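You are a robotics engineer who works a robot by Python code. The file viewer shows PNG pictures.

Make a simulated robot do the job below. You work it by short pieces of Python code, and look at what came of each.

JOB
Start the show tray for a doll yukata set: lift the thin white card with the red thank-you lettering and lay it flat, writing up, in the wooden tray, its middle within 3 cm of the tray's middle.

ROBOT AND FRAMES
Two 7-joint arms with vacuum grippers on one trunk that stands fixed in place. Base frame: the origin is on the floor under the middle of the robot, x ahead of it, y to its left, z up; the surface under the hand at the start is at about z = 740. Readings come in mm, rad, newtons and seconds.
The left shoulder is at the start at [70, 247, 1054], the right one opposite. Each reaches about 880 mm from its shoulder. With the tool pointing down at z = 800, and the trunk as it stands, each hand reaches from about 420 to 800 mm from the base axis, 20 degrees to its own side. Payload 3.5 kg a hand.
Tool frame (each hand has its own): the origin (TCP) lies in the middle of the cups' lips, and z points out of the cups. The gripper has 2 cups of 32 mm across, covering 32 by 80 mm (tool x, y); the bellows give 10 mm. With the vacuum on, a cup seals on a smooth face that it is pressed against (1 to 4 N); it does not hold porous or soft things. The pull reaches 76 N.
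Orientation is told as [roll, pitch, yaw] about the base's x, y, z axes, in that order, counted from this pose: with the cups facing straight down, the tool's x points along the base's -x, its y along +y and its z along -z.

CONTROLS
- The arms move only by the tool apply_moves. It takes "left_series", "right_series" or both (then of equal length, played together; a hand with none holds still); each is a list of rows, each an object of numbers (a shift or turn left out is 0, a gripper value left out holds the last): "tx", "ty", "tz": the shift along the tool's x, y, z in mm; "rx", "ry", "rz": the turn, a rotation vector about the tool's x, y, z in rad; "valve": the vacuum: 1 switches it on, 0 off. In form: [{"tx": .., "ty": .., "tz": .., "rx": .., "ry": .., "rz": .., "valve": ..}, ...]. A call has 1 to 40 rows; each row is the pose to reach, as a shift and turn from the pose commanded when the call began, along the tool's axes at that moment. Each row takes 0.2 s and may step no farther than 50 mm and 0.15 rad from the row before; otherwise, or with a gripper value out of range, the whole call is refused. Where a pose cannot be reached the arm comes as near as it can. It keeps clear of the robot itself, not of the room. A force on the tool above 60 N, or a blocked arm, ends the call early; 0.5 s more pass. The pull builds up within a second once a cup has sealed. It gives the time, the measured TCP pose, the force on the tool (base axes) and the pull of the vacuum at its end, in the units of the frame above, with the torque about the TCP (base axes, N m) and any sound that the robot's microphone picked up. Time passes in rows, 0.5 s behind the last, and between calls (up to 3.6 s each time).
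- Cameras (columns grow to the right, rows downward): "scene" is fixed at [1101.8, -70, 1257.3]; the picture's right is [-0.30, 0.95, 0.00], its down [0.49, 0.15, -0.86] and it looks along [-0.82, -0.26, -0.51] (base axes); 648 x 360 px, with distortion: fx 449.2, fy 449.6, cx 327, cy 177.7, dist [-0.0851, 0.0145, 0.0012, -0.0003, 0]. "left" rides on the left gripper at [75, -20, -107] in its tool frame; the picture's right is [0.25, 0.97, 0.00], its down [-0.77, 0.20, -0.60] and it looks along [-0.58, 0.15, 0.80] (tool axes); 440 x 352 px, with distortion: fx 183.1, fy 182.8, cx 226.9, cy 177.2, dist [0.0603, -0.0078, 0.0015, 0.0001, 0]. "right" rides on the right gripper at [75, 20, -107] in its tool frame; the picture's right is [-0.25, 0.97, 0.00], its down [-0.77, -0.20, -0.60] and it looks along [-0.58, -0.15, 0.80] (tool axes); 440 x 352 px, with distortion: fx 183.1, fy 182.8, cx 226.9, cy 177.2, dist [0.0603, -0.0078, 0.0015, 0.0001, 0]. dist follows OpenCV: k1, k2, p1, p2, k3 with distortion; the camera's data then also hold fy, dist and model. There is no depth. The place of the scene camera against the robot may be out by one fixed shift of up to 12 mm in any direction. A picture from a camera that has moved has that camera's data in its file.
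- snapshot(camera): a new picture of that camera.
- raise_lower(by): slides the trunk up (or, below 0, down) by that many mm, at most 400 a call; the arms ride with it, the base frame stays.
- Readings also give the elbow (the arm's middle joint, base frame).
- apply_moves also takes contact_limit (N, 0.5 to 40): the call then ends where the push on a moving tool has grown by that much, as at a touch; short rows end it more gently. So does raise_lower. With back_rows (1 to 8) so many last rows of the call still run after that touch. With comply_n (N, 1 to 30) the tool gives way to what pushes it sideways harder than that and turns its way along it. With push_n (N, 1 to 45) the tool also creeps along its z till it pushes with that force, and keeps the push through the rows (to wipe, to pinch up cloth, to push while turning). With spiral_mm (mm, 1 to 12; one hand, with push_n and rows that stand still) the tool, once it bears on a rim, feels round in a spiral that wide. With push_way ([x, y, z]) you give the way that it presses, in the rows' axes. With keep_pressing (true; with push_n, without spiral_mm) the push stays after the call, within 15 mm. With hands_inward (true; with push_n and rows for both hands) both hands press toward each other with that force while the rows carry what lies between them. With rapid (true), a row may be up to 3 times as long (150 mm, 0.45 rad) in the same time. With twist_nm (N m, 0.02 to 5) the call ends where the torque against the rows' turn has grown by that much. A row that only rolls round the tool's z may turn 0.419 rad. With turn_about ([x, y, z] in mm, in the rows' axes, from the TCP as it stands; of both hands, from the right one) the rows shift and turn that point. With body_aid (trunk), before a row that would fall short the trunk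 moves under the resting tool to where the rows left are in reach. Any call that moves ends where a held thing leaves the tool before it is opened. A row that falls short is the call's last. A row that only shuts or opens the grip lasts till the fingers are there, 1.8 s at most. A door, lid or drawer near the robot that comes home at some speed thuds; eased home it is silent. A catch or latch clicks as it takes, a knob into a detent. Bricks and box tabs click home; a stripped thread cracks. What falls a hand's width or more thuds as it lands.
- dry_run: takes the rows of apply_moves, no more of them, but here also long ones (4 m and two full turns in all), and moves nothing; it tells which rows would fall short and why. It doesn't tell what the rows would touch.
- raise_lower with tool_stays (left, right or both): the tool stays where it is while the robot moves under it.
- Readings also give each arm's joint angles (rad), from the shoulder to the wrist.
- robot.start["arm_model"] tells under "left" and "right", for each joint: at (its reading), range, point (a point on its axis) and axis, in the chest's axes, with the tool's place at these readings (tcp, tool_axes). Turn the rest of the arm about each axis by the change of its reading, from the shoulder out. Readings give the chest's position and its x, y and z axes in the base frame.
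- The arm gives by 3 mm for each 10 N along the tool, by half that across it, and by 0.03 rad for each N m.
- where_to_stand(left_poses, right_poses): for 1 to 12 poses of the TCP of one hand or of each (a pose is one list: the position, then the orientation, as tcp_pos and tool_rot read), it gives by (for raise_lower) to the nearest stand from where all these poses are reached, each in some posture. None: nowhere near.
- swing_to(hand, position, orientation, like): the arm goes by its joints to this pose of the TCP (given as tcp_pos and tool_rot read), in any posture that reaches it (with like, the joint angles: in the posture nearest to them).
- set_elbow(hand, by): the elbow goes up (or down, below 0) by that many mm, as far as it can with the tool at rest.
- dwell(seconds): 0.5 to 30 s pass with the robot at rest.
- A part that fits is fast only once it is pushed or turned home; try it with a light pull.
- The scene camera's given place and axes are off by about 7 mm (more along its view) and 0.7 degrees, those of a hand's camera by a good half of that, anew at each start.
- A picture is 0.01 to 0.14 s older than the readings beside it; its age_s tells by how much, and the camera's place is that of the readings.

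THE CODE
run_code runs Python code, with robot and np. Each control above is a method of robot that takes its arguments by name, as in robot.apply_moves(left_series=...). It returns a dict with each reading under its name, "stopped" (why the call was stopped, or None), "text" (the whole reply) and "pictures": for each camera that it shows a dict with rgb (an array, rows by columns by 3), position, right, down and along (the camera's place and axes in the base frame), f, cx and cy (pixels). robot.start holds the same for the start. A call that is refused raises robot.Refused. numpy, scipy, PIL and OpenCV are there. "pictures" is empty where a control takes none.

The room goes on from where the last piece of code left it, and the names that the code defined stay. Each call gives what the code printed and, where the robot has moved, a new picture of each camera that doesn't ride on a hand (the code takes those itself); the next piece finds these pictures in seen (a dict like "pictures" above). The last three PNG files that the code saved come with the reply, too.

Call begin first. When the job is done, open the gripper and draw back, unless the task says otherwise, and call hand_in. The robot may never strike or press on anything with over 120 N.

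Request:
begin()

```text
The code runs in /workdir/runs/start0.
t: 0.0
left_tcp_pos: [453.0, -77.9, 980.5]
left_tool_rot: [0.002, -0.001, 0.0]
left_force: [-0.8, 0.2, 0.0]
left_torque: [-0.01, -0.04, -0.02]
left_pull: 0.0
left_joint angles: [2.466, -0.169, 1.025, 1.599, 0.794, -0.859, 0.297]
left_elbow: [300.6, 161.4, 1313.0]
right_tcp_pos: [356.1, -451.6, 981.5]
right_tool_rot: [0.001, -0.002, 0.001]
right_force: [0.2, 0.0, -0.3]
right_torque: [-0.01, -0.01, -0.01]
right_pull: 0.0
right_joint angles: [2.742, -0.112, -0.934, 2.19, -0.522, -0.719, -0.518]
right_elbow: [227.4, -230.0, 1379.8]
trunk travel left (down, up): [-550.0, 290.0]
chest position: [0.1, 0.3, 1054.0]
chest axes: [[1.0, 0.0002, -0.0001], [-0.0002, 1.0, 0.0001], [0.0001, -0.0001, 1.0]]
at 0 s; pictures: scene
```

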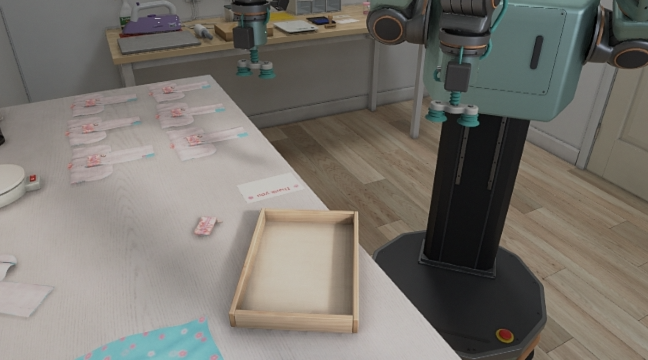

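```python
from PIL import Image
import cv2
print(robot.start.keys())
for k,v in robot.start.items():
    if k not in('pictures','text'): print(k,v)
P={}
for c in ['scene','left','right']:
    r=robot.snapshot(camera=c)
    p=r['pictures'][c]; P[c]=p
    print(c,{k:v for k,v in p.items() if k!='rgb'})
    im=Image.fromarray(p['rgb']); im.resize((im.width*2,im.height*2),Image.LANCZOS).save(c+'.png')
```

```text
dict_keys(['stopped', 'text', 't', 'left_tcp_pos', 'left_tool_rot', 'left_force', 'left_torque', 'left_pull', 'left_joint angles', 'left_elbow', 'right_tcp_pos', 'right_tool_rot', 'right_force', 'right_torque', 'right_pull', 'right_joint angles', 'right_elbow', 'trunk travel left (down, up)', 'chest position', 'chest axes', 'pictures', 'arm_model'])
stopped None
t 0.0
left_tcp_pos [453.0, -77.9, 980.5]
left_tool_rot [0.002, -0.001, 0.0]
left_force [-0.8, 0.2, 0.0]
left_torque [-0.01, -0.04, -0.02]
left_pull 0.0
left_joint angles [2.466, -0.169, 1.025, 1.599, 0.794, -0.859, 0.297]
left_elbow [300.6, 161.4, 1313.0]
right_tcp_pos [356.1, -451.6, 981.5]
right_tool_rot [0.001, -0.002, 0.001]
right_force [0.2, 0.0, -0.3]
right_torque [-0.01, -0.01, -0.01]
right_pull 0.0
right_joint angles [2.742, -0.112, -0.934, 2.19, -0.522, -0.719, -0.518]
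right_elbow [227.4, -230.0, 1379.8]
trunk travel left (down, up) [-550.0, 290.0]
chest position [0.1, 0.3, 1054.0]
chest axes [[1.0, 0.0002, -0.0001], [-0.0002, 1.0, 0.0001], [0.0001, -0.0001, 1.0]]
arm_model {'left': {'at': [2.46598, -0.1693, 1.02451, 1.5982, 0.79412, -0.85853, 0.2974], 'range': [[-1.15192, 2.96706], [-0.40143, 2.56563], [-2.56563, 2.56563], [0.03491, 2.51327], [-1.46608, 1.46608], [-2.00713, 2.00713], [-3.00197, 3.00197]], 'point': [[69.9, 174.4, 0.1], [69.9, 246.9, 0.0], [135.9, 228.8, 82.5], [299.9, 160.6, 261.3], [395.7, -59.8, 167.5], [451.9, -77.0, 116.8], [451.9, -77.0, 61.8]], 'axis': [[0.0, -1.0, 0.0001], [-0.7804, 0.0001, 0.6253], [-0.6164, 0.1683, -0.7693], [0.7215, 0.5121, -0.4661], [0.6248, -0.1913, 0.757], [-0.2929, -0.9562, 0.0], [-0.0001, 0.0001, 1.0]], 'slides': [False, False, False, False, False, False, False], 'tcp': [451.9, -77.0, -73.2], 'tool_axes': [[-1.0, -0.0002, -0.0001], [-0.0002, 1.0, -0.0001], [0.0001, -0.0001, -1.0]]}, 'right': {'at': [2.74191, -0.1124, -0.93358, 2.18986, -0.52098, -0.7196, -0.51784], 'range': [[-1.15192, 2.96706], [-0.40143, 2.56563], [-2.56563, 2.56563], [0.03491, 2.51327], [-1.46608, 1.46608], [-2.00713, 2.00713], [-3.00197, 3.00197]], 'point': [[69.9, -174.0, 0.1], [69.9, -246.6, 0.1], [111.3, -234.5, 98.2], [226.1, -231.3, 322.5], [310.5, -426.1, 176.1], [355.1, -451.4, 117.7], [355.1, -451.4, 62.7]], 'axis': [[0.0, -1.0, 0.0001], [0.9212, -0.0001, -0.389], [0.3865, 0.1123, 0.9154], [0.7145, 0.5911, -0.3742], [-0.6532, 0.3721, -0.6594], [-0.495, -0.8689, 0.0], [0.0005, -0.0003, -1.0]], 'slides': [False, False, False, False, False, False, False], 'tcp': [355.1, -451.5, -72.3], 'tool_axes': [[-1.0, 0.0, -0.0005], [0.0, 1.0, -0.0003], [0.0005, -0.0003, -1.0]]}}
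scene {'position': array([1101.8,  -70. , 1257.3]), 'right': array([-0.3027,  0.9531,  0.    ]), 'down': array([ 0.4878,  0.1549, -0.8591]), 'along': array([-0.8188, -0.26  , -0.5119]), 'f': 449.2, 'cx': 327.0, 'cy': 177.7, 'fy': 449.6, 'dist': array([-0.0851,  0.0145,  0.0012, -0.0003,  0.    ]), 'model': 'radial', 'age_s': 0.067}
left {'position': array([ 376.3,  -95.7, 1089.1]), 'right': array([-2.531e-01,  9.674e-01,  3.000e-04]), 'down': array([0.7716, 0.2017, 0.6032]), 'along': array([ 0.5835,  0.1529, -0.7975]), 'f': 183.1, 'cx': 226.9, 'cy': 177.2, 'fy': 182.8, 'dist': array([ 0.0603, -0.0078,  0.0015,  0.0001,  0.    ]), 'model': 'radial', 'age_s': 0.091}
right {'position': array([ 280.5, -430.3, 1088.1]), 'right': array([0.2527, 0.9675, 0.002 ]), 'down': array([ 0.7704, -0.2024,  0.6046]), 'along': array([ 0.5854, -0.1512, -0.7964]), 'f': 183.1, 'cx': 226.9, 'cy': 177.2, 'fy': 182.8, 'dist': array([ 0.0603, -0.0078,  0.0015,  0.0001,  0.    ]), 'model': 'radial', 'age_s': 0.078}
at 0 s; pictures: scene.png, left.png, right.png
```

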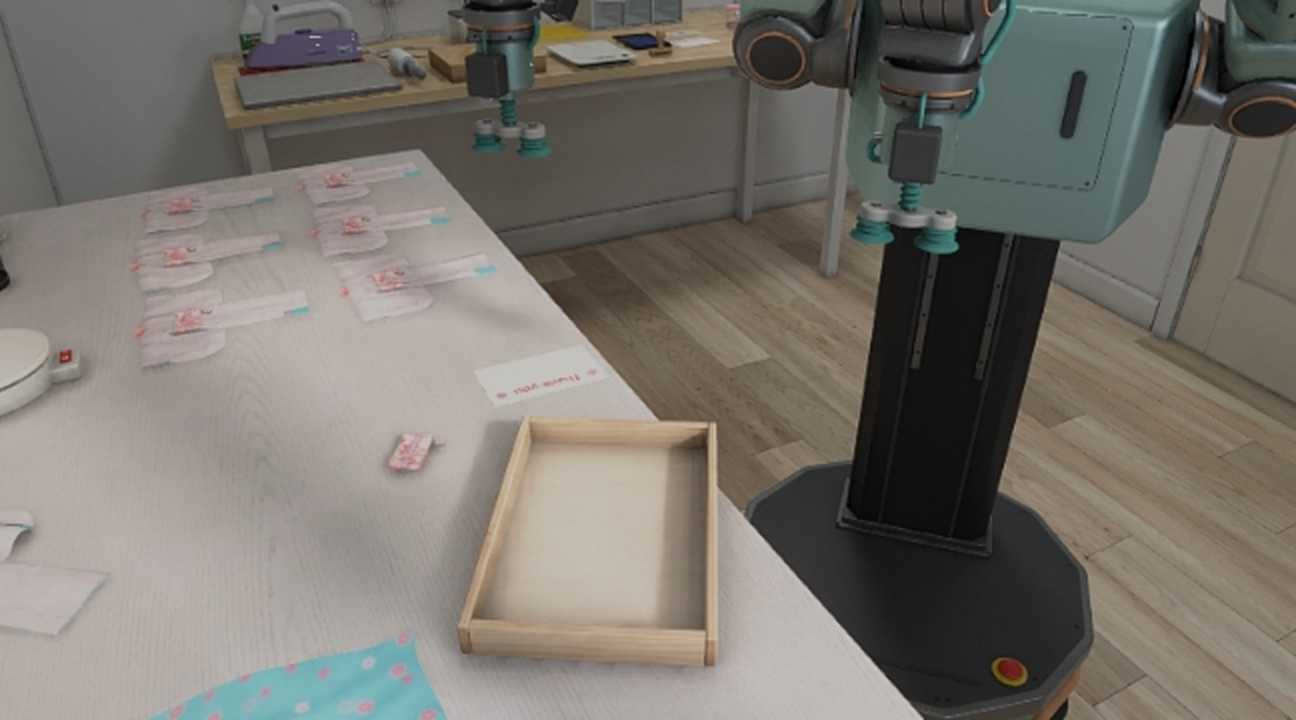

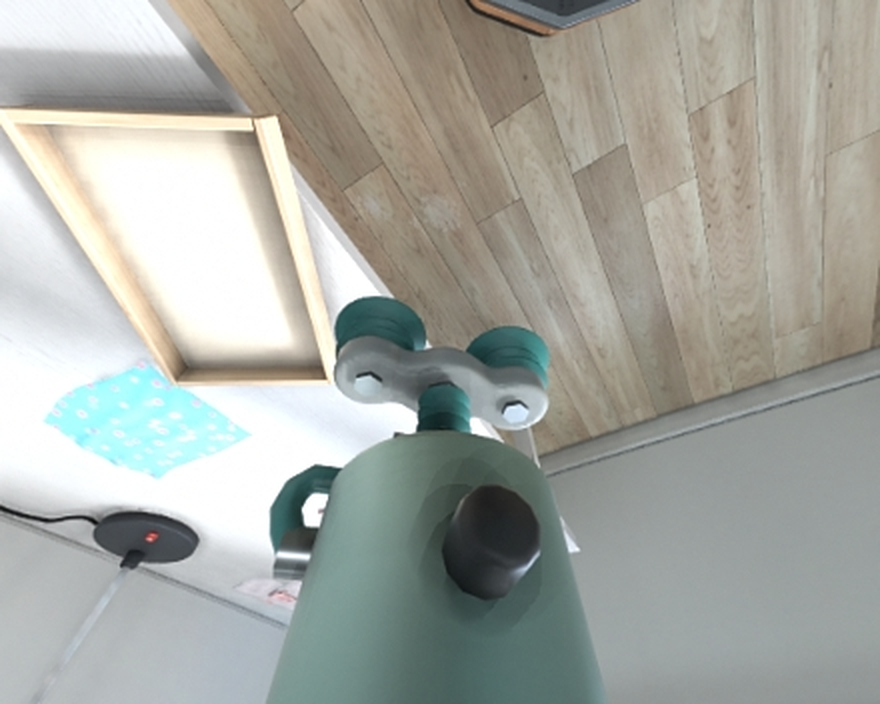

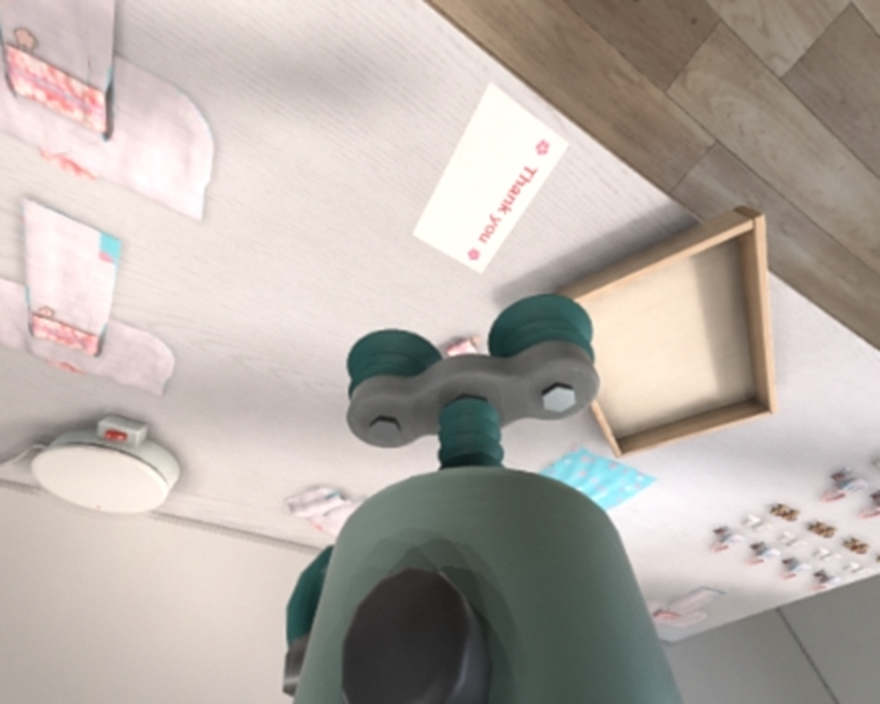

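```python
def ray(p,uv):
    K=np.array([[p['f'],0,p['cx']],[0,p.get('fy',p['f']),p['cy']],[0,0,1.]])
    n=cv2.undistortPoints(np.array([[uv]],float),K,np.array(p['dist'],float))[0,0]
    d=n[0]*p['right']+n[1]*p['down']+p['along']
    return np.array(p['position'],float),d/np.linalg.norm(d)
def onz(p,uv,z):
    o,d=ray(p,uv); return o+d*(z-o[2])/d[2]
def tri(obs):
    A=np.zeros((3,3));b=np.zeros(3);R=[]
    for p,uv in obs:
        o,d=ray(p,uv);M=np.eye(3)-np.outer(d,d);A+=M;b+=M@o;R.append((o,M))
    x=np.linalg.solve(A,b)
    return x,[round(float(np.linalg.norm(M@(x-o))),1) for o,M in R]
def proj(p,X):
    K=np.array([[p['f'],0,p['cx']],[0,p.get('fy',p['f']),p['cy']],[0,0,1.]])
    X=np.atleast_2d(np.array(X,float))-p['position']
    c=np.stack([X@p['right'],X@p['down'],X@p['along']],1)
    return cv2.projectPoints(c,np.zeros(3),np.zeros(3),K,np.array(p['dist'],float))[0][:,0]
h=lambda u,v,s=2:((u+.5)/s-.5,(v+.5)/s-.5)
np.set_printoptions(precision=1,suppress=True)
R=[(492,84),(568,144),(481,273),(414,234)]
S=[(583,346),(609,376),(496,406),(475,370)]
for a,b in zip(R,S):
    print(onz(P['right'],h(*a),740),onz(P['scene'],h(*b),740),tri([(P['right'],h(*a)),(P['scene'],h(*b))]))
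print('tray')
for a,b,c in [((764,212),(716,423),(276,116)),((775,411),(717,632),(333,383)),((618,456),(459,627),(173,384)),(None,(524,417),(0,108))]:
    o=[(P['scene'],h(*b)),(P['left'],h(*c))]
    if a:o.append((P['right'],h(*a)))
    print(tri(o))
def crop(p,box,s,name):
    im=Image.fromarray(p['rgb']).crop(box); im.resize((im.width*s,im.height*s),Image.BICUBIC).save(name)
crop(P['scene'],(210,160,380,345),6,'a.png')
crop(P['right'],(190,30,400,240),5,'b.png')
```

```text
[ 295.9 -404.4  740. ] [ 278.  -417.6  740. ] (array([ 296.3, -407.4,  752.2]), [2.3, 2.3])
[ 349.9 -351.6  740. ] [ 329.8 -366.9  740. ] (array([ 348.3, -357. ,  753.4]), [2.6, 2.6])
[ 441.8 -443.6  740. ] [ 419.9 -458.   740. ] (array([ 436.9, -445.5,  753.1]), [2.6, 2.6])
[ 386.9 -496.9  740. ] [ 362.9 -511.7  740. ] (array([ 383.6, -496.5,  754.4]), [2.5, 2.5])
tray
(array([ 433.2, -215.8,  776.8]), [6.7, 5.6, 1.5])
(array([ 676.6, -157.3,  779.7]), [2.5, 1.2, 2.8])
(array([ 725.7, -327. ,  776.8]), [5.3, 2.8, 4.6])
(array([ 480.6, -391.8,  775.8]), [5.0, 5.0])
at 0 s; pictures: a.png, b.png
```

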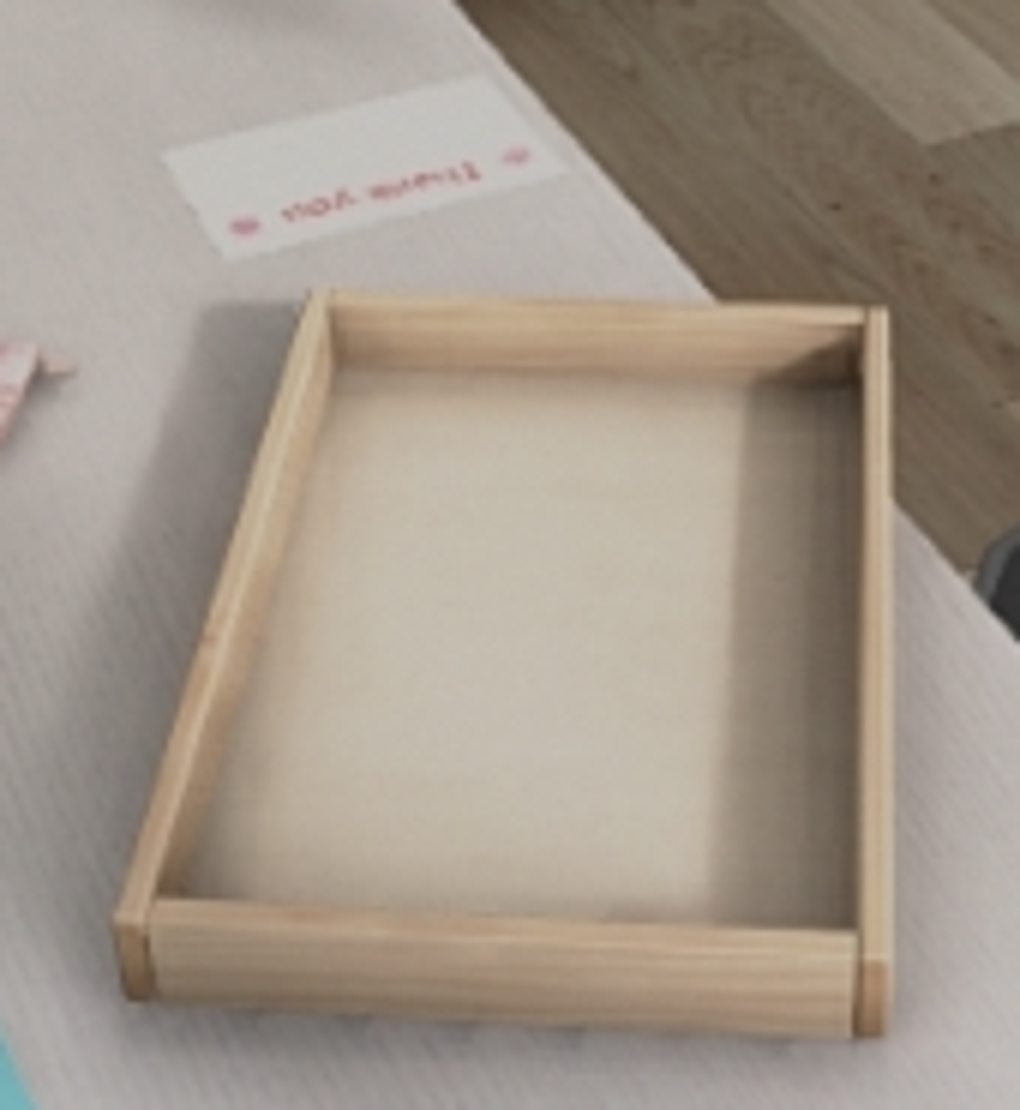

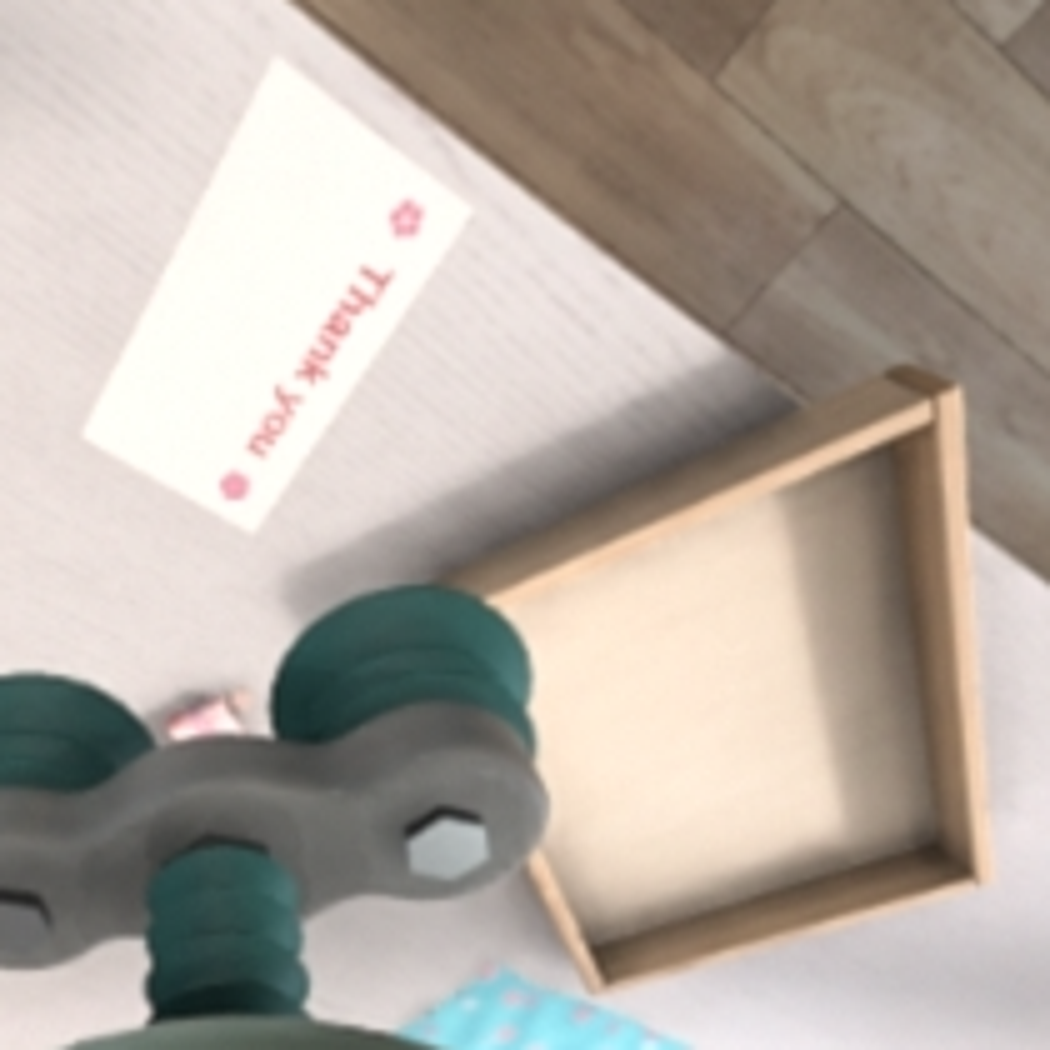

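```python
from scipy.spatial.transform import Rotation as Rot
R0=np.diag([-1.,1,-1])
def Rm(rpy): return Rot.from_euler('xyz',rpy).as_matrix()@R0
cmd={'right':[np.array(robot.start['right_tcp_pos']),Rm([0,0,0])],'left':[np.array(robot.start['left_tcp_pos']),Rm([0,0,0])]}
last=robot.start
def rows_to(hand,pos,rpy,step=25,rstep=0.08,valve=None,frm=None):
    p0,Ra=frm if frm else (np.array(last[hand+'_tcp_pos']),Rm(last[hand+'_tool_rot']))
    d=Ra.T@(np.array(pos,float)-p0); rv=Rot.from_matrix(Ra.T@Rm(rpy)).as_rotvec()
    n=int(max(1,np.ceil(np.linalg.norm(d)/step),np.ceil(np.linalg.norm(rv)/rstep)))
    rows=[]
    for i in range(1,n+1):
        s=i/n
        row=dict(zip(['tx','ty','tz','rx','ry','rz'],[float(x) for x in np.r_[d*s,rv*s]]))
        if valve is not None: row['valve']=valve
        rows.append(row)
    return rows
def show(r,hand='right'):
    print('t',r['t'],'stopped',r['stopped'],{k:r[k] for k in r if k.startswith(hand)},r.get('chest position'))
def go(hand,pos,rpy,step=25,rstep=0.08,valve=None,**kw):
    global last
    last=robot.apply_moves(**{hand+'_series':rows_to(hand,pos,rpy,step,rstep,valve)},**kw); show(last,hand); return last
def snap(c,name=None,s=2):
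    p=robot.snapshot(camera=c)['pictures'][c]
    im=Image.fromarray(p['rgb']); im.resize((im.width*s,im.height*s),Image.BICUBIC).save((name or c)+'.png'); return p
for poses in ([[368,-424,740,0,0,0.78],[368,-424,880,0,0,0.78],[579,-273,880,0,0,1.82],[579,-273,745,0,0,1.82]],[[368,-424,740,0,0,0.78],[579,-273,745,0,0,0.253]]):
    print(robot.where_to_stand(right_poses=poses)['text'])
print(robot.dry_run(right_series=rows_to('right',[368,-424,738],[0,0,0.78]))['text'])
print(robot.dry_run(right_series=rows_to('right',[579,-273,742],[0,0,1.82]))['text'])
print(robot.dry_run(right_series=rows_to('right',[579,-273,742],[0,0,0.253]))['text'])
go('right',[368,-424,860],[0,0,0.78])
p1=snap('right')
```

```text
by: 0.0
by: 0.0
every row is in reach
every row is in reach
every row is in reach
t 2.5 stopped None {'right_tcp_pos': [367.6, -424.7, 860.1], 'right_tool_rot': [0.002, 0.004, 0.777], 'right_force': [-0.1, 0.2, -1.0], 'right_torque': [-0.01, -0.01, -0.01], 'right_pull': 0.0, 'right_joint angles': [2.463, -0.061, -0.81, 2.271, -0.543, -0.347, -1.239], 'right_elbow': [311.8, -246.7, 1318.1], "right joints allow a turn about the tool's z of": [4.189, -1.745]} [0.2, 0.3, 1054.0]
at 2 s; pictures: scene, right.png
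```

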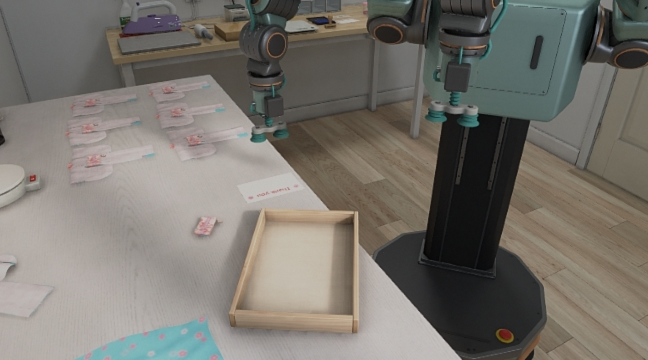

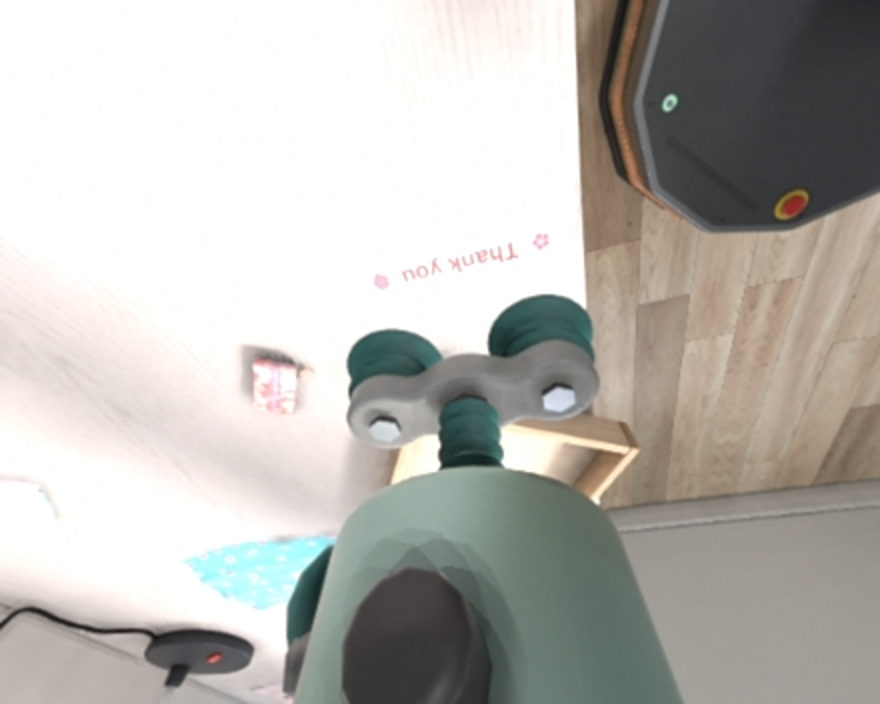

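```python
def blob(p,uv,r=6):
    u,v=int(round(uv[0])),int(round(uv[1])); a=p['rgb'][v-r:v+r+1,u-r:u+r+1].astype(float)
    w=a[...,0]-a[...,1]; w=np.clip(w-np.median(w)-10,0,None)
    yy,xx=np.mgrid[v-r:v+r+1,u-r:u+r+1]; return (float((w*xx).sum()/w.sum()),float((w*yy).sum()/w.sum()))
fl=[]
for a,b in [((542,147),(541,241)),((474,254),(381,281))]:
    A=blob(P['right'],h(*a));B=blob(p1,h(*b));fl.append((A,B))
    print(A,B,tri([(P['right'],A),(p1,B)]),onz(P['right'],A,740),onz(p1,B,740))
p1b=snap('right')
a=p1b['rgb'].astype(float); print(a[100:110,220:230].mean((0,1)),a[60:70,220:230].mean((0,1)))
Image.fromarray(np.clip((a-215)*6.4,0,255).astype('uint8')).resize((880,704)).save('a.png')
```

```text
(270.81242603550294, 73.37337278106509) (270.12264150943395, 120.07075471698113) (array([ 347.4, -370.7,  731.4]), [0.8, 0.8]) [ 346.6 -372.2  740. ] [ 345.  -374.1  740. ]
(236.54831288343559, 126.64033742331289) (190.1285067873303, 140.40180995475114) (array([ 427.6, -448.5,  724.3]), [1.7, 1.7]) [ 420.2 -446.4  740. ] [ 420.7 -450.5  740. ]
[254.8 254.8 254.8] [254.5 254.4 250.8]
at 2 s; pictures: right.png, a.png
```

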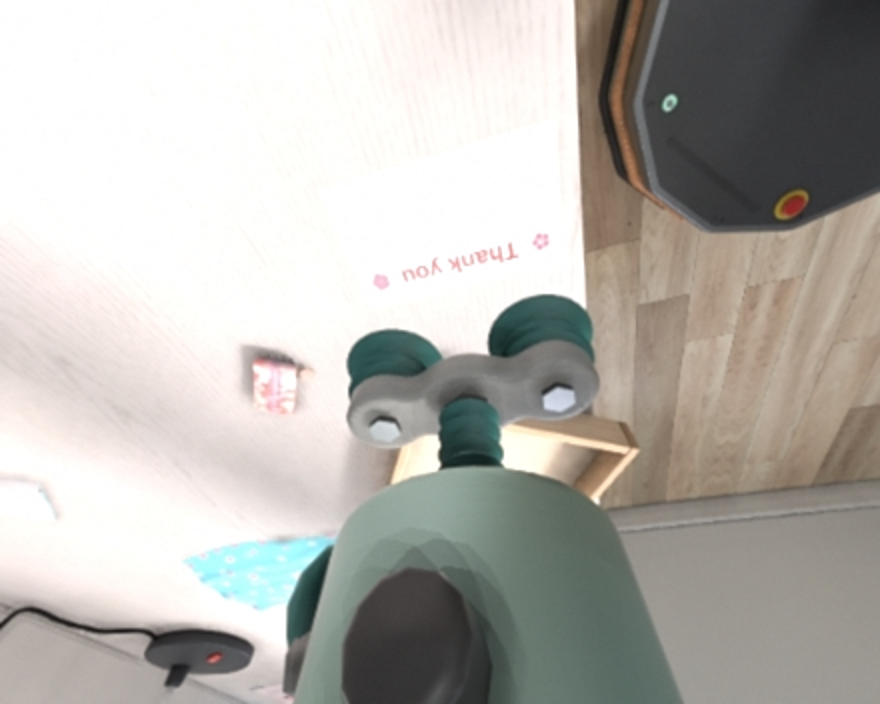

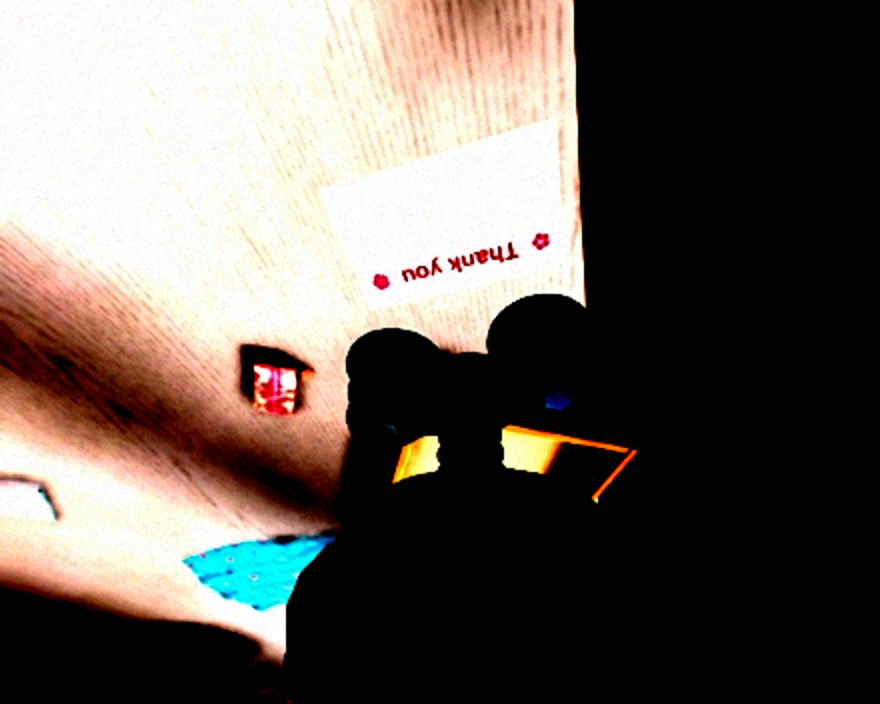

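```python
C=np.array([onz(p1b,h(*a),740) for a in [(553,120),(559,258),(370,310),(323,186)]])
print(C,C.mean(0))
d=(C[0]+C[1]-C[2]-C[3])/2; print(np.linalg.norm(d),np.arctan2(-d[0],d[1]).round(3))
c=C.mean(0)
go('right',[c[0],c[1],785],[0,0,0.78],step=15)
p2=snap('right')
a=p2['rgb'].astype(float)
Image.fromarray(np.clip((a-200)*4.6,0,255).astype('uint8')).resize((880,704)).save('a.png')
```

```text
[[ 292.3 -408.   740. ]
 [ 348.2 -356.8  740. ]
 [ 445.1 -448.4  740. ]
 [ 382.4 -501.8  740. ]] [ 367.  -428.8  740. ]
131.66960100793938 0.79
t 4.2 stopped None {'right_tcp_pos': [367.0, -428.3, 785.6], 'right_tool_rot': [0.0, -0.006, 0.784], 'right_force': [-0.1, 0.2, -1.1], 'right_torque': [0.02, -0.01, 0.01], 'right_pull': 0.0, 'right_joint angles': [2.267, 0.028, -0.747, 2.236, -0.543, -0.148, -1.246], 'right_elbow': [358.9, -278.4, 1264.6], "right joints allow a turn about the tool's z of": [4.363, -1.745]} [0.1, 0.2, 1053.8]
at 4 s; pictures: scene, right.png, a.png
```

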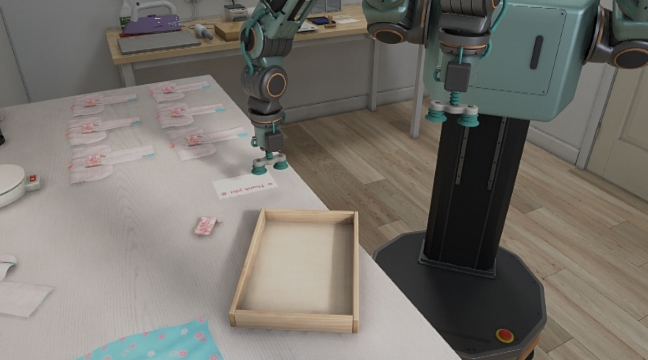

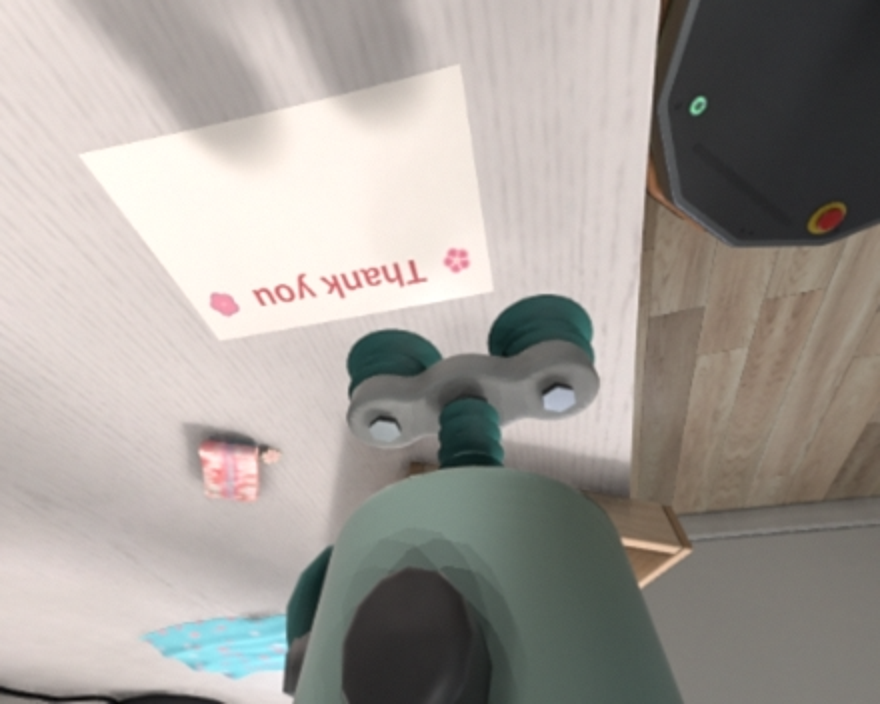

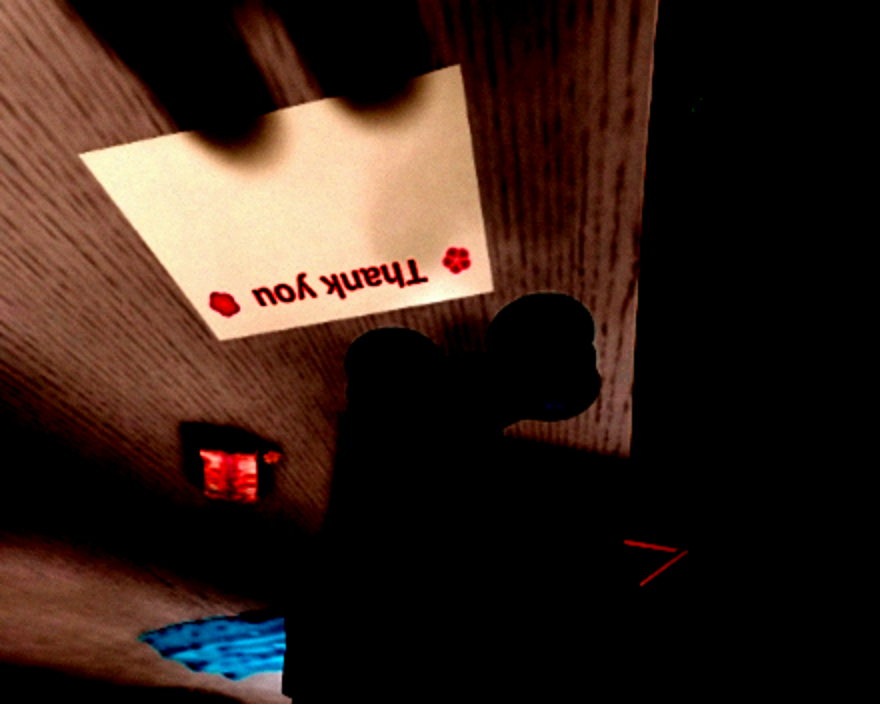

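```python
C=np.array([onz(p2,h(*a),740) for a in [(460,65),(493,291),(220,340),(79,155)]])
print(C,C.mean(0))
d=(C[0]+C[1]-C[2]-C[3])/2; print(np.linalg.norm(d),np.arctan2(-d[0],d[1]).round(3))
last=robot.dwell(seconds=3); print(last['text'])
p3=snap('right'); s3=snap('scene')
print(blob(p2,h(457,260),9),blob(p3,h(457,260),9),blob(p2,h(224,303),9),blob(p3,h(224,303),9))
```

```text
[[ 299.5 -464.9  740. ]
 [ 360.4 -410.8  740. ]
 [ 452.  -512.8  740. ]
 [ 391.  -567.3  740. ]] [ 375.7 -489.   740. ]
137.17307575179035 0.73
t: 7.3
left_tcp_pos: [453.2, -78.1, 980.3]
left_tool_rot: [0.002, -0.001, 0.0]
left_force: [-0.1, 0.4, -0.1]
left_mean force: [0.09, 0.07, -0.06]
left_torque: [0.03, -0.02, 0.0]
left_pull: 0.0
left_joint angles: [2.466, -0.169, 1.025, 1.597, 0.794, -0.859, 0.297]
left_elbow: [300.6, 161.4, 1313.0]
right_tcp_pos: [367.2, -427.8, 785.1]
right_tool_rot: [0.0, -0.006, 0.784]
right_force: [-0.6, 0.6, 0.2]
right_mean force: [0.07, 0.01, 0.05]
right_torque: [0.0, -0.02, -0.01]
right_pull: 0.2
right_joint angles: [2.267, 0.028, -0.745, 2.236, -0.543, -0.147, -1.244]
right_elbow: [358.9, -278.4, 1264.6]
trunk travel left (down, up): [-550.0, 290.0]
chest position: [0.2, 0.3, 1053.8]
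chest axes: [[1.0, 0.0, -0.0001], [0.0, 1.0, 0.0002], [0.0001, -0.0002, 1.0]]
code4:5: RuntimeWarning: invalid value encountered in scalar divide
  yy,xx=np.mgrid[v-r:v+r+1,u-r:u+r+1]; return (float((w*xx).sum()/w.sum()),float((w*yy).sum()/w.sum()))
(227.95552314983595, 129.51385344513307) (nan, nan) (111.49675525339926, 151.620673671199) (nan, nan)
at 7 s; pictures: scene, right.png, scene.png
```

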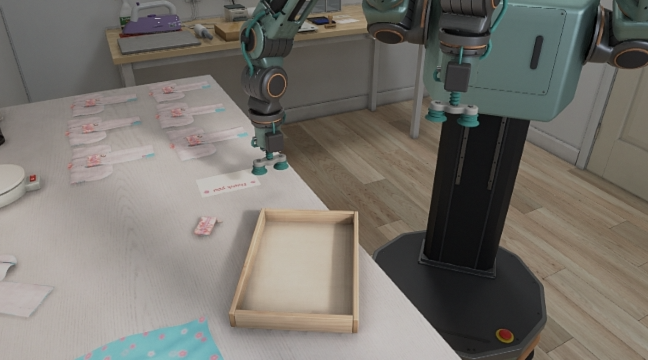

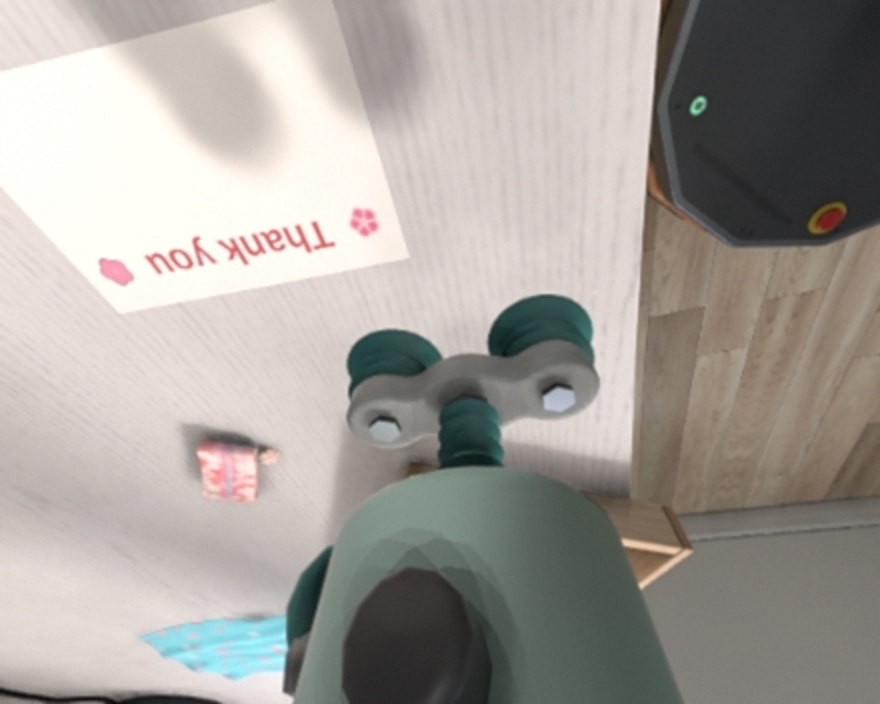

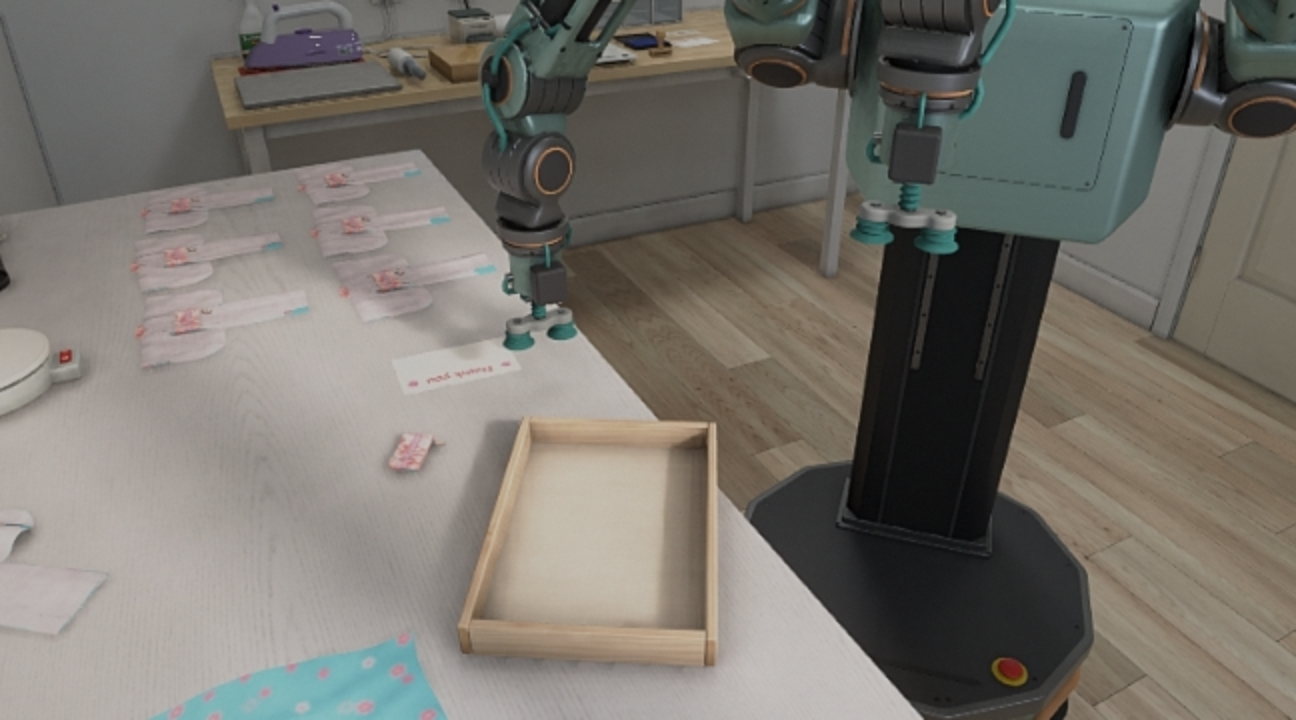

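```python
def fls(p): return blob(p,h(364,221),10),blob(p,h(116,271),11)
print(fls(p3))
for i in range(2):
    last=robot.dwell(seconds=2); p4=snap('right'); print(last['t'],fls(p4))
s4=snap('scene')
for z in (740,750,755):
    print(z,onz(p4,h(409,258),z),onz(p4,h(122,313),z),np.linalg.norm(onz(p4,h(409,258),z)-onz(p4,h(122,313),z)), np.linalg.norm(onz(P['right'],h(568,144),z)-onz(P['right'],h(481,273),z)))
```

```text
((181.58072437077962, 110.44076120319214), (57.387791921419264, 135.33597273729578))
9.3 ((181.49986037419714, 110.42194917620776), (57.416979532517864, 135.34564611844496))
11.3 ((181.56533166458073, 110.45018773466833), (57.41474560779933, 135.35564131207474))
740 [ 365.5 -451.2  740. ] [ 457.3 -552.6  740. ] 136.6744201874691 130.0281200701504
750 [ 361.3 -452.3  750. ] [ 447.  -546.9  750. ] 127.65895711441703 126.29275321952846
755 [ 359.1 -452.8  755. ] [ 441.8 -544.   755. ] 123.15122557789097 124.42506979421742
at 11 s; pictures: scene, right.png, scene.png
```

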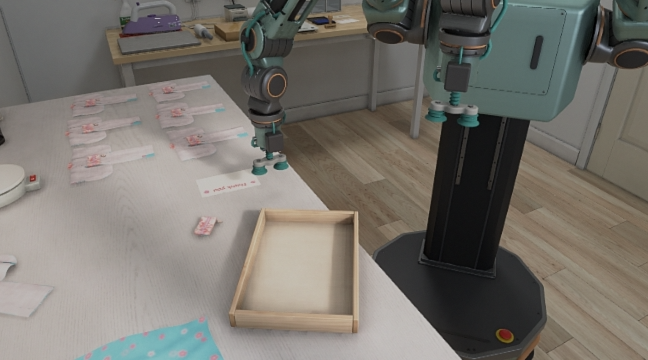

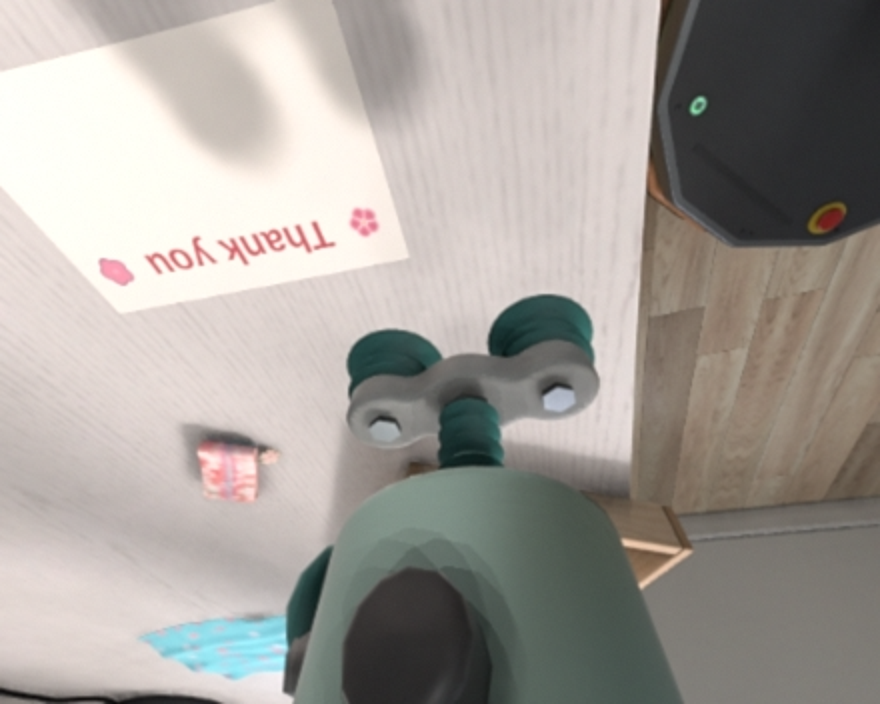

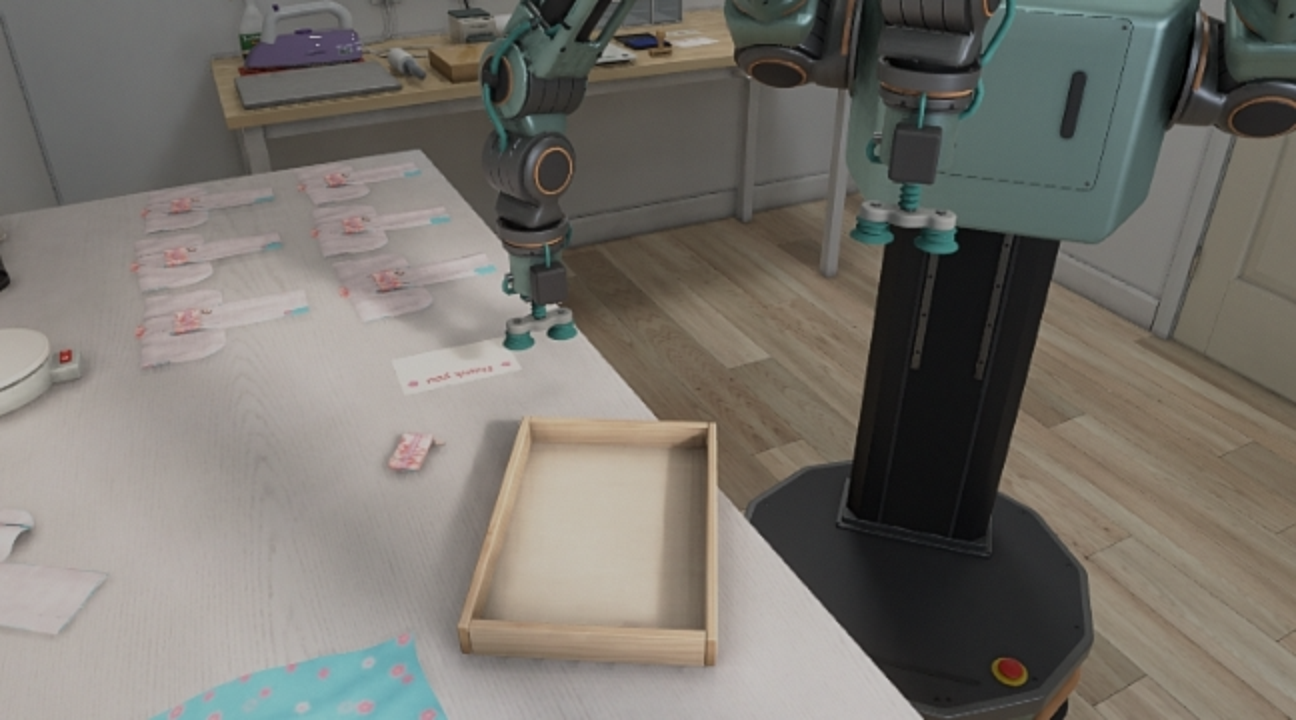

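```python
go('right',[378,-525,790],[0,0,0.735],step=15)
last=robot.dwell(seconds=1)
p5=snap('right')
a=p5['rgb'].astype(float)
Image.fromarray(np.clip((a-180)*3.4,0,255).astype('uint8')).resize((880,704)).save('a.png')
```

```text
t 13.2 stopped None {'right_tcp_pos': [377.0, -524.9, 790.0], 'right_tool_rot': [0.003, 0.006, 0.737], 'right_force': [0.1, 0.8, 0.5], 'right_torque': [-0.02, -0.02, 0.0], 'right_pull': 0.1, 'right_joint angles': [2.243, 0.218, -0.864, 2.002, -0.555, -0.305, -1.299], 'right_elbow': [351.9, -347.2, 1253.5], "right joints allow a turn about the tool's z of": [4.538, -1.745]} [0.1, 0.1, 1053.8]
at 14 s; pictures: scene, right.png, a.png
```

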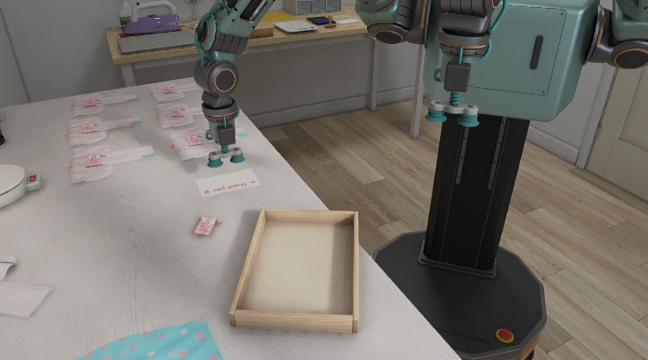

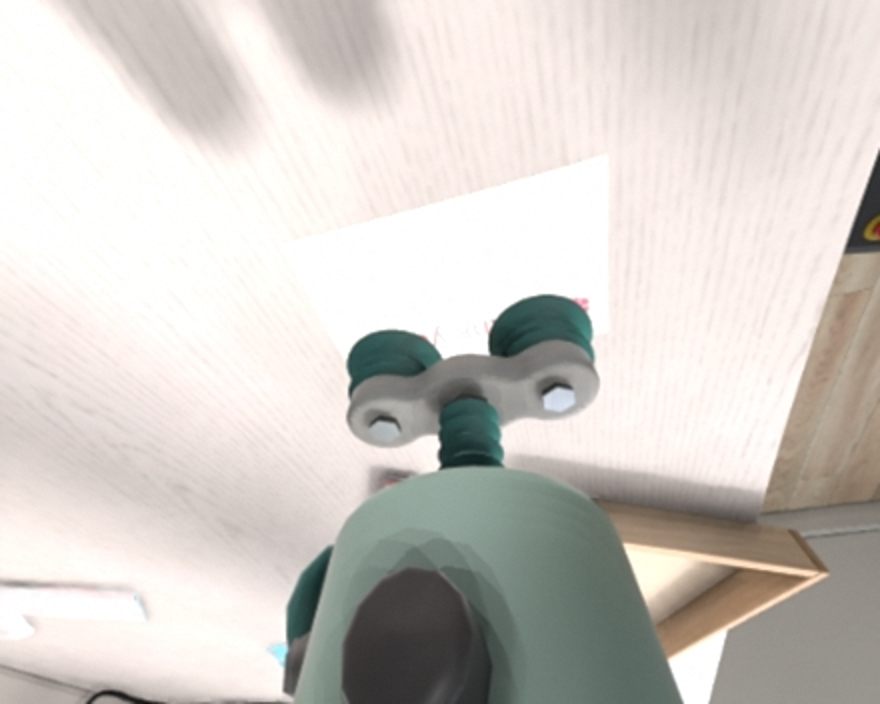

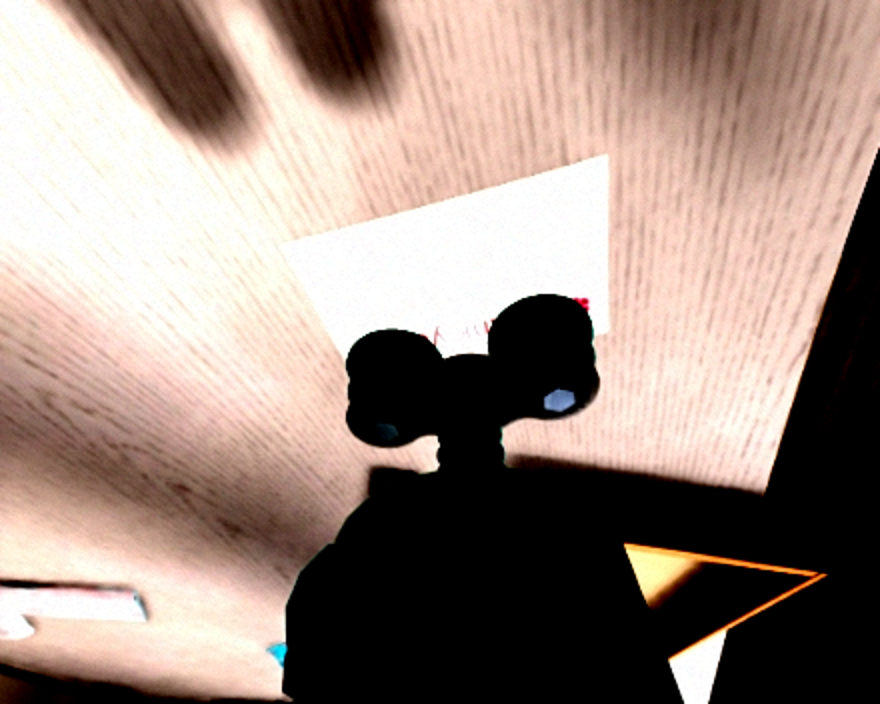

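```python
print(tri([(p4,h(409,258)),(p5,h(609,332))]))
for z in (735,740,745,750):
    C=np.array([onz(p5,h(*a),z) for a in [(608,154),(609,332),(284,243)]])
    d=C[0]-C[2]
    print(z,(C[1]+C[2])/2,np.linalg.norm(d).round(1),np.linalg.norm(C[0]-C[1]).round(1),np.arctan2(-d[0],d[1]).round(3))
```

```text
(array([ 360.2, -452.6,  754.6]), [0.8, 0.8])
735 [ 383.3 -518.6  735. ] 140.4 85.4 0.732
740 [ 381.1 -519.9  740. ] 136.1 82.8 0.732
745 [ 378.9 -521.1  745. ] 131.8 80.2 0.732
750 [ 376.6 -522.4  750. ] 127.5 77.6 0.732
at 14 s; pictures: none, as the robot has not moved
```

```python
go('right',[377.5,-522,772],[0,0,0.733],step=10)
p6=snap('right','a')
go('right',[377.5,-522,732],[0,0,0.733],step=2,contact_limit=3)
print(last['text'])
p7=snap('right')
```

```text
t 15.0 stopped None {'right_tcp_pos': [378.1, -523.8, 773.4], 'right_tool_rot': [-0.001, -0.002, 0.729], 'right_force': [0.3, 0.4, -0.8], 'right_torque': [-0.02, 0.03, 0.01], 'right_pull': 0.1, 'right_joint angles': [2.21, 0.237, -0.838, 2.0, -0.55, -0.26, -1.29], 'right_elbow': [355.7, -353.4, 1241.6], "right joints allow a turn about the tool's z of": [4.538, -1.745]} [0.1, 0.4, 1053.8]
t 19.7 stopped stopped in row 21 (right hand): the force on the tool changed by as much as was asked; the commanded pose now lies on the row's line, as far along as the tool got {'right_tcp_pos': [377.8, -520.9, 734.9], 'right_tool_rot': [-0.001, -0.002, 0.729], 'right_force': [0.2, 1.2, 2.8], 'right_torque': [0.0, 0.03, 0.0], 'right_pull': 0.1, 'right_joint angles': [2.122, 0.274, -0.782, 1.969, -0.534, -0.19, -1.278], 'right_elbow': [370.0, -362.6, 1209.6], "right joints allow a turn about the tool's z of": [4.538, -1.92]} [0.0, 0.5, 1053.8]
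t: 19.7
left_tcp_pos: [453.0, -77.9, 980.4]
left_tool_rot: [0.002, -0.001, 0.0]
left_force: [-0.1, 0.0, -0.4]
left_torque: [-0.02, -0.01, 0.03]
left_pull: 0.1
left_joint angles: [2.466, -0.169, 1.025, 1.597, 0.794, -0.859, 0.297]
left_elbow: [300.6, 161.4, 1313.0]
right_tcp_pos: [377.8, -520.9, 734.9]
right_tool_rot: [-0.001, -0.002, 0.729]
right_force: [0.2, 1.2, 2.8]
right_torque: [0.0, 0.03, 0.0]
right_pull: 0.1
right_joint angles: [2.122, 0.274, -0.782, 1.969, -0.534, -0.19, -1.278]
right_elbow: [370.0, -362.6, 1209.6]
right joints allow a turn about the tool's z of: [4.538, -1.92]
trunk travel left (down, up): [-550.0, 290.0]
chest position: [0.0, 0.5, 1053.8]
chest axes: [[1.0, 0.0, 0.0], [0.0, 1.0, -0.0001], [0.0, 0.0001, 1.0]]
stopped in row 21 (right hand): the force on the tool changed by as much as was asked; the commanded pose now lies on the row's line, as far along as the tool got
at 20 s; pictures: scene, a.png, right.png
```

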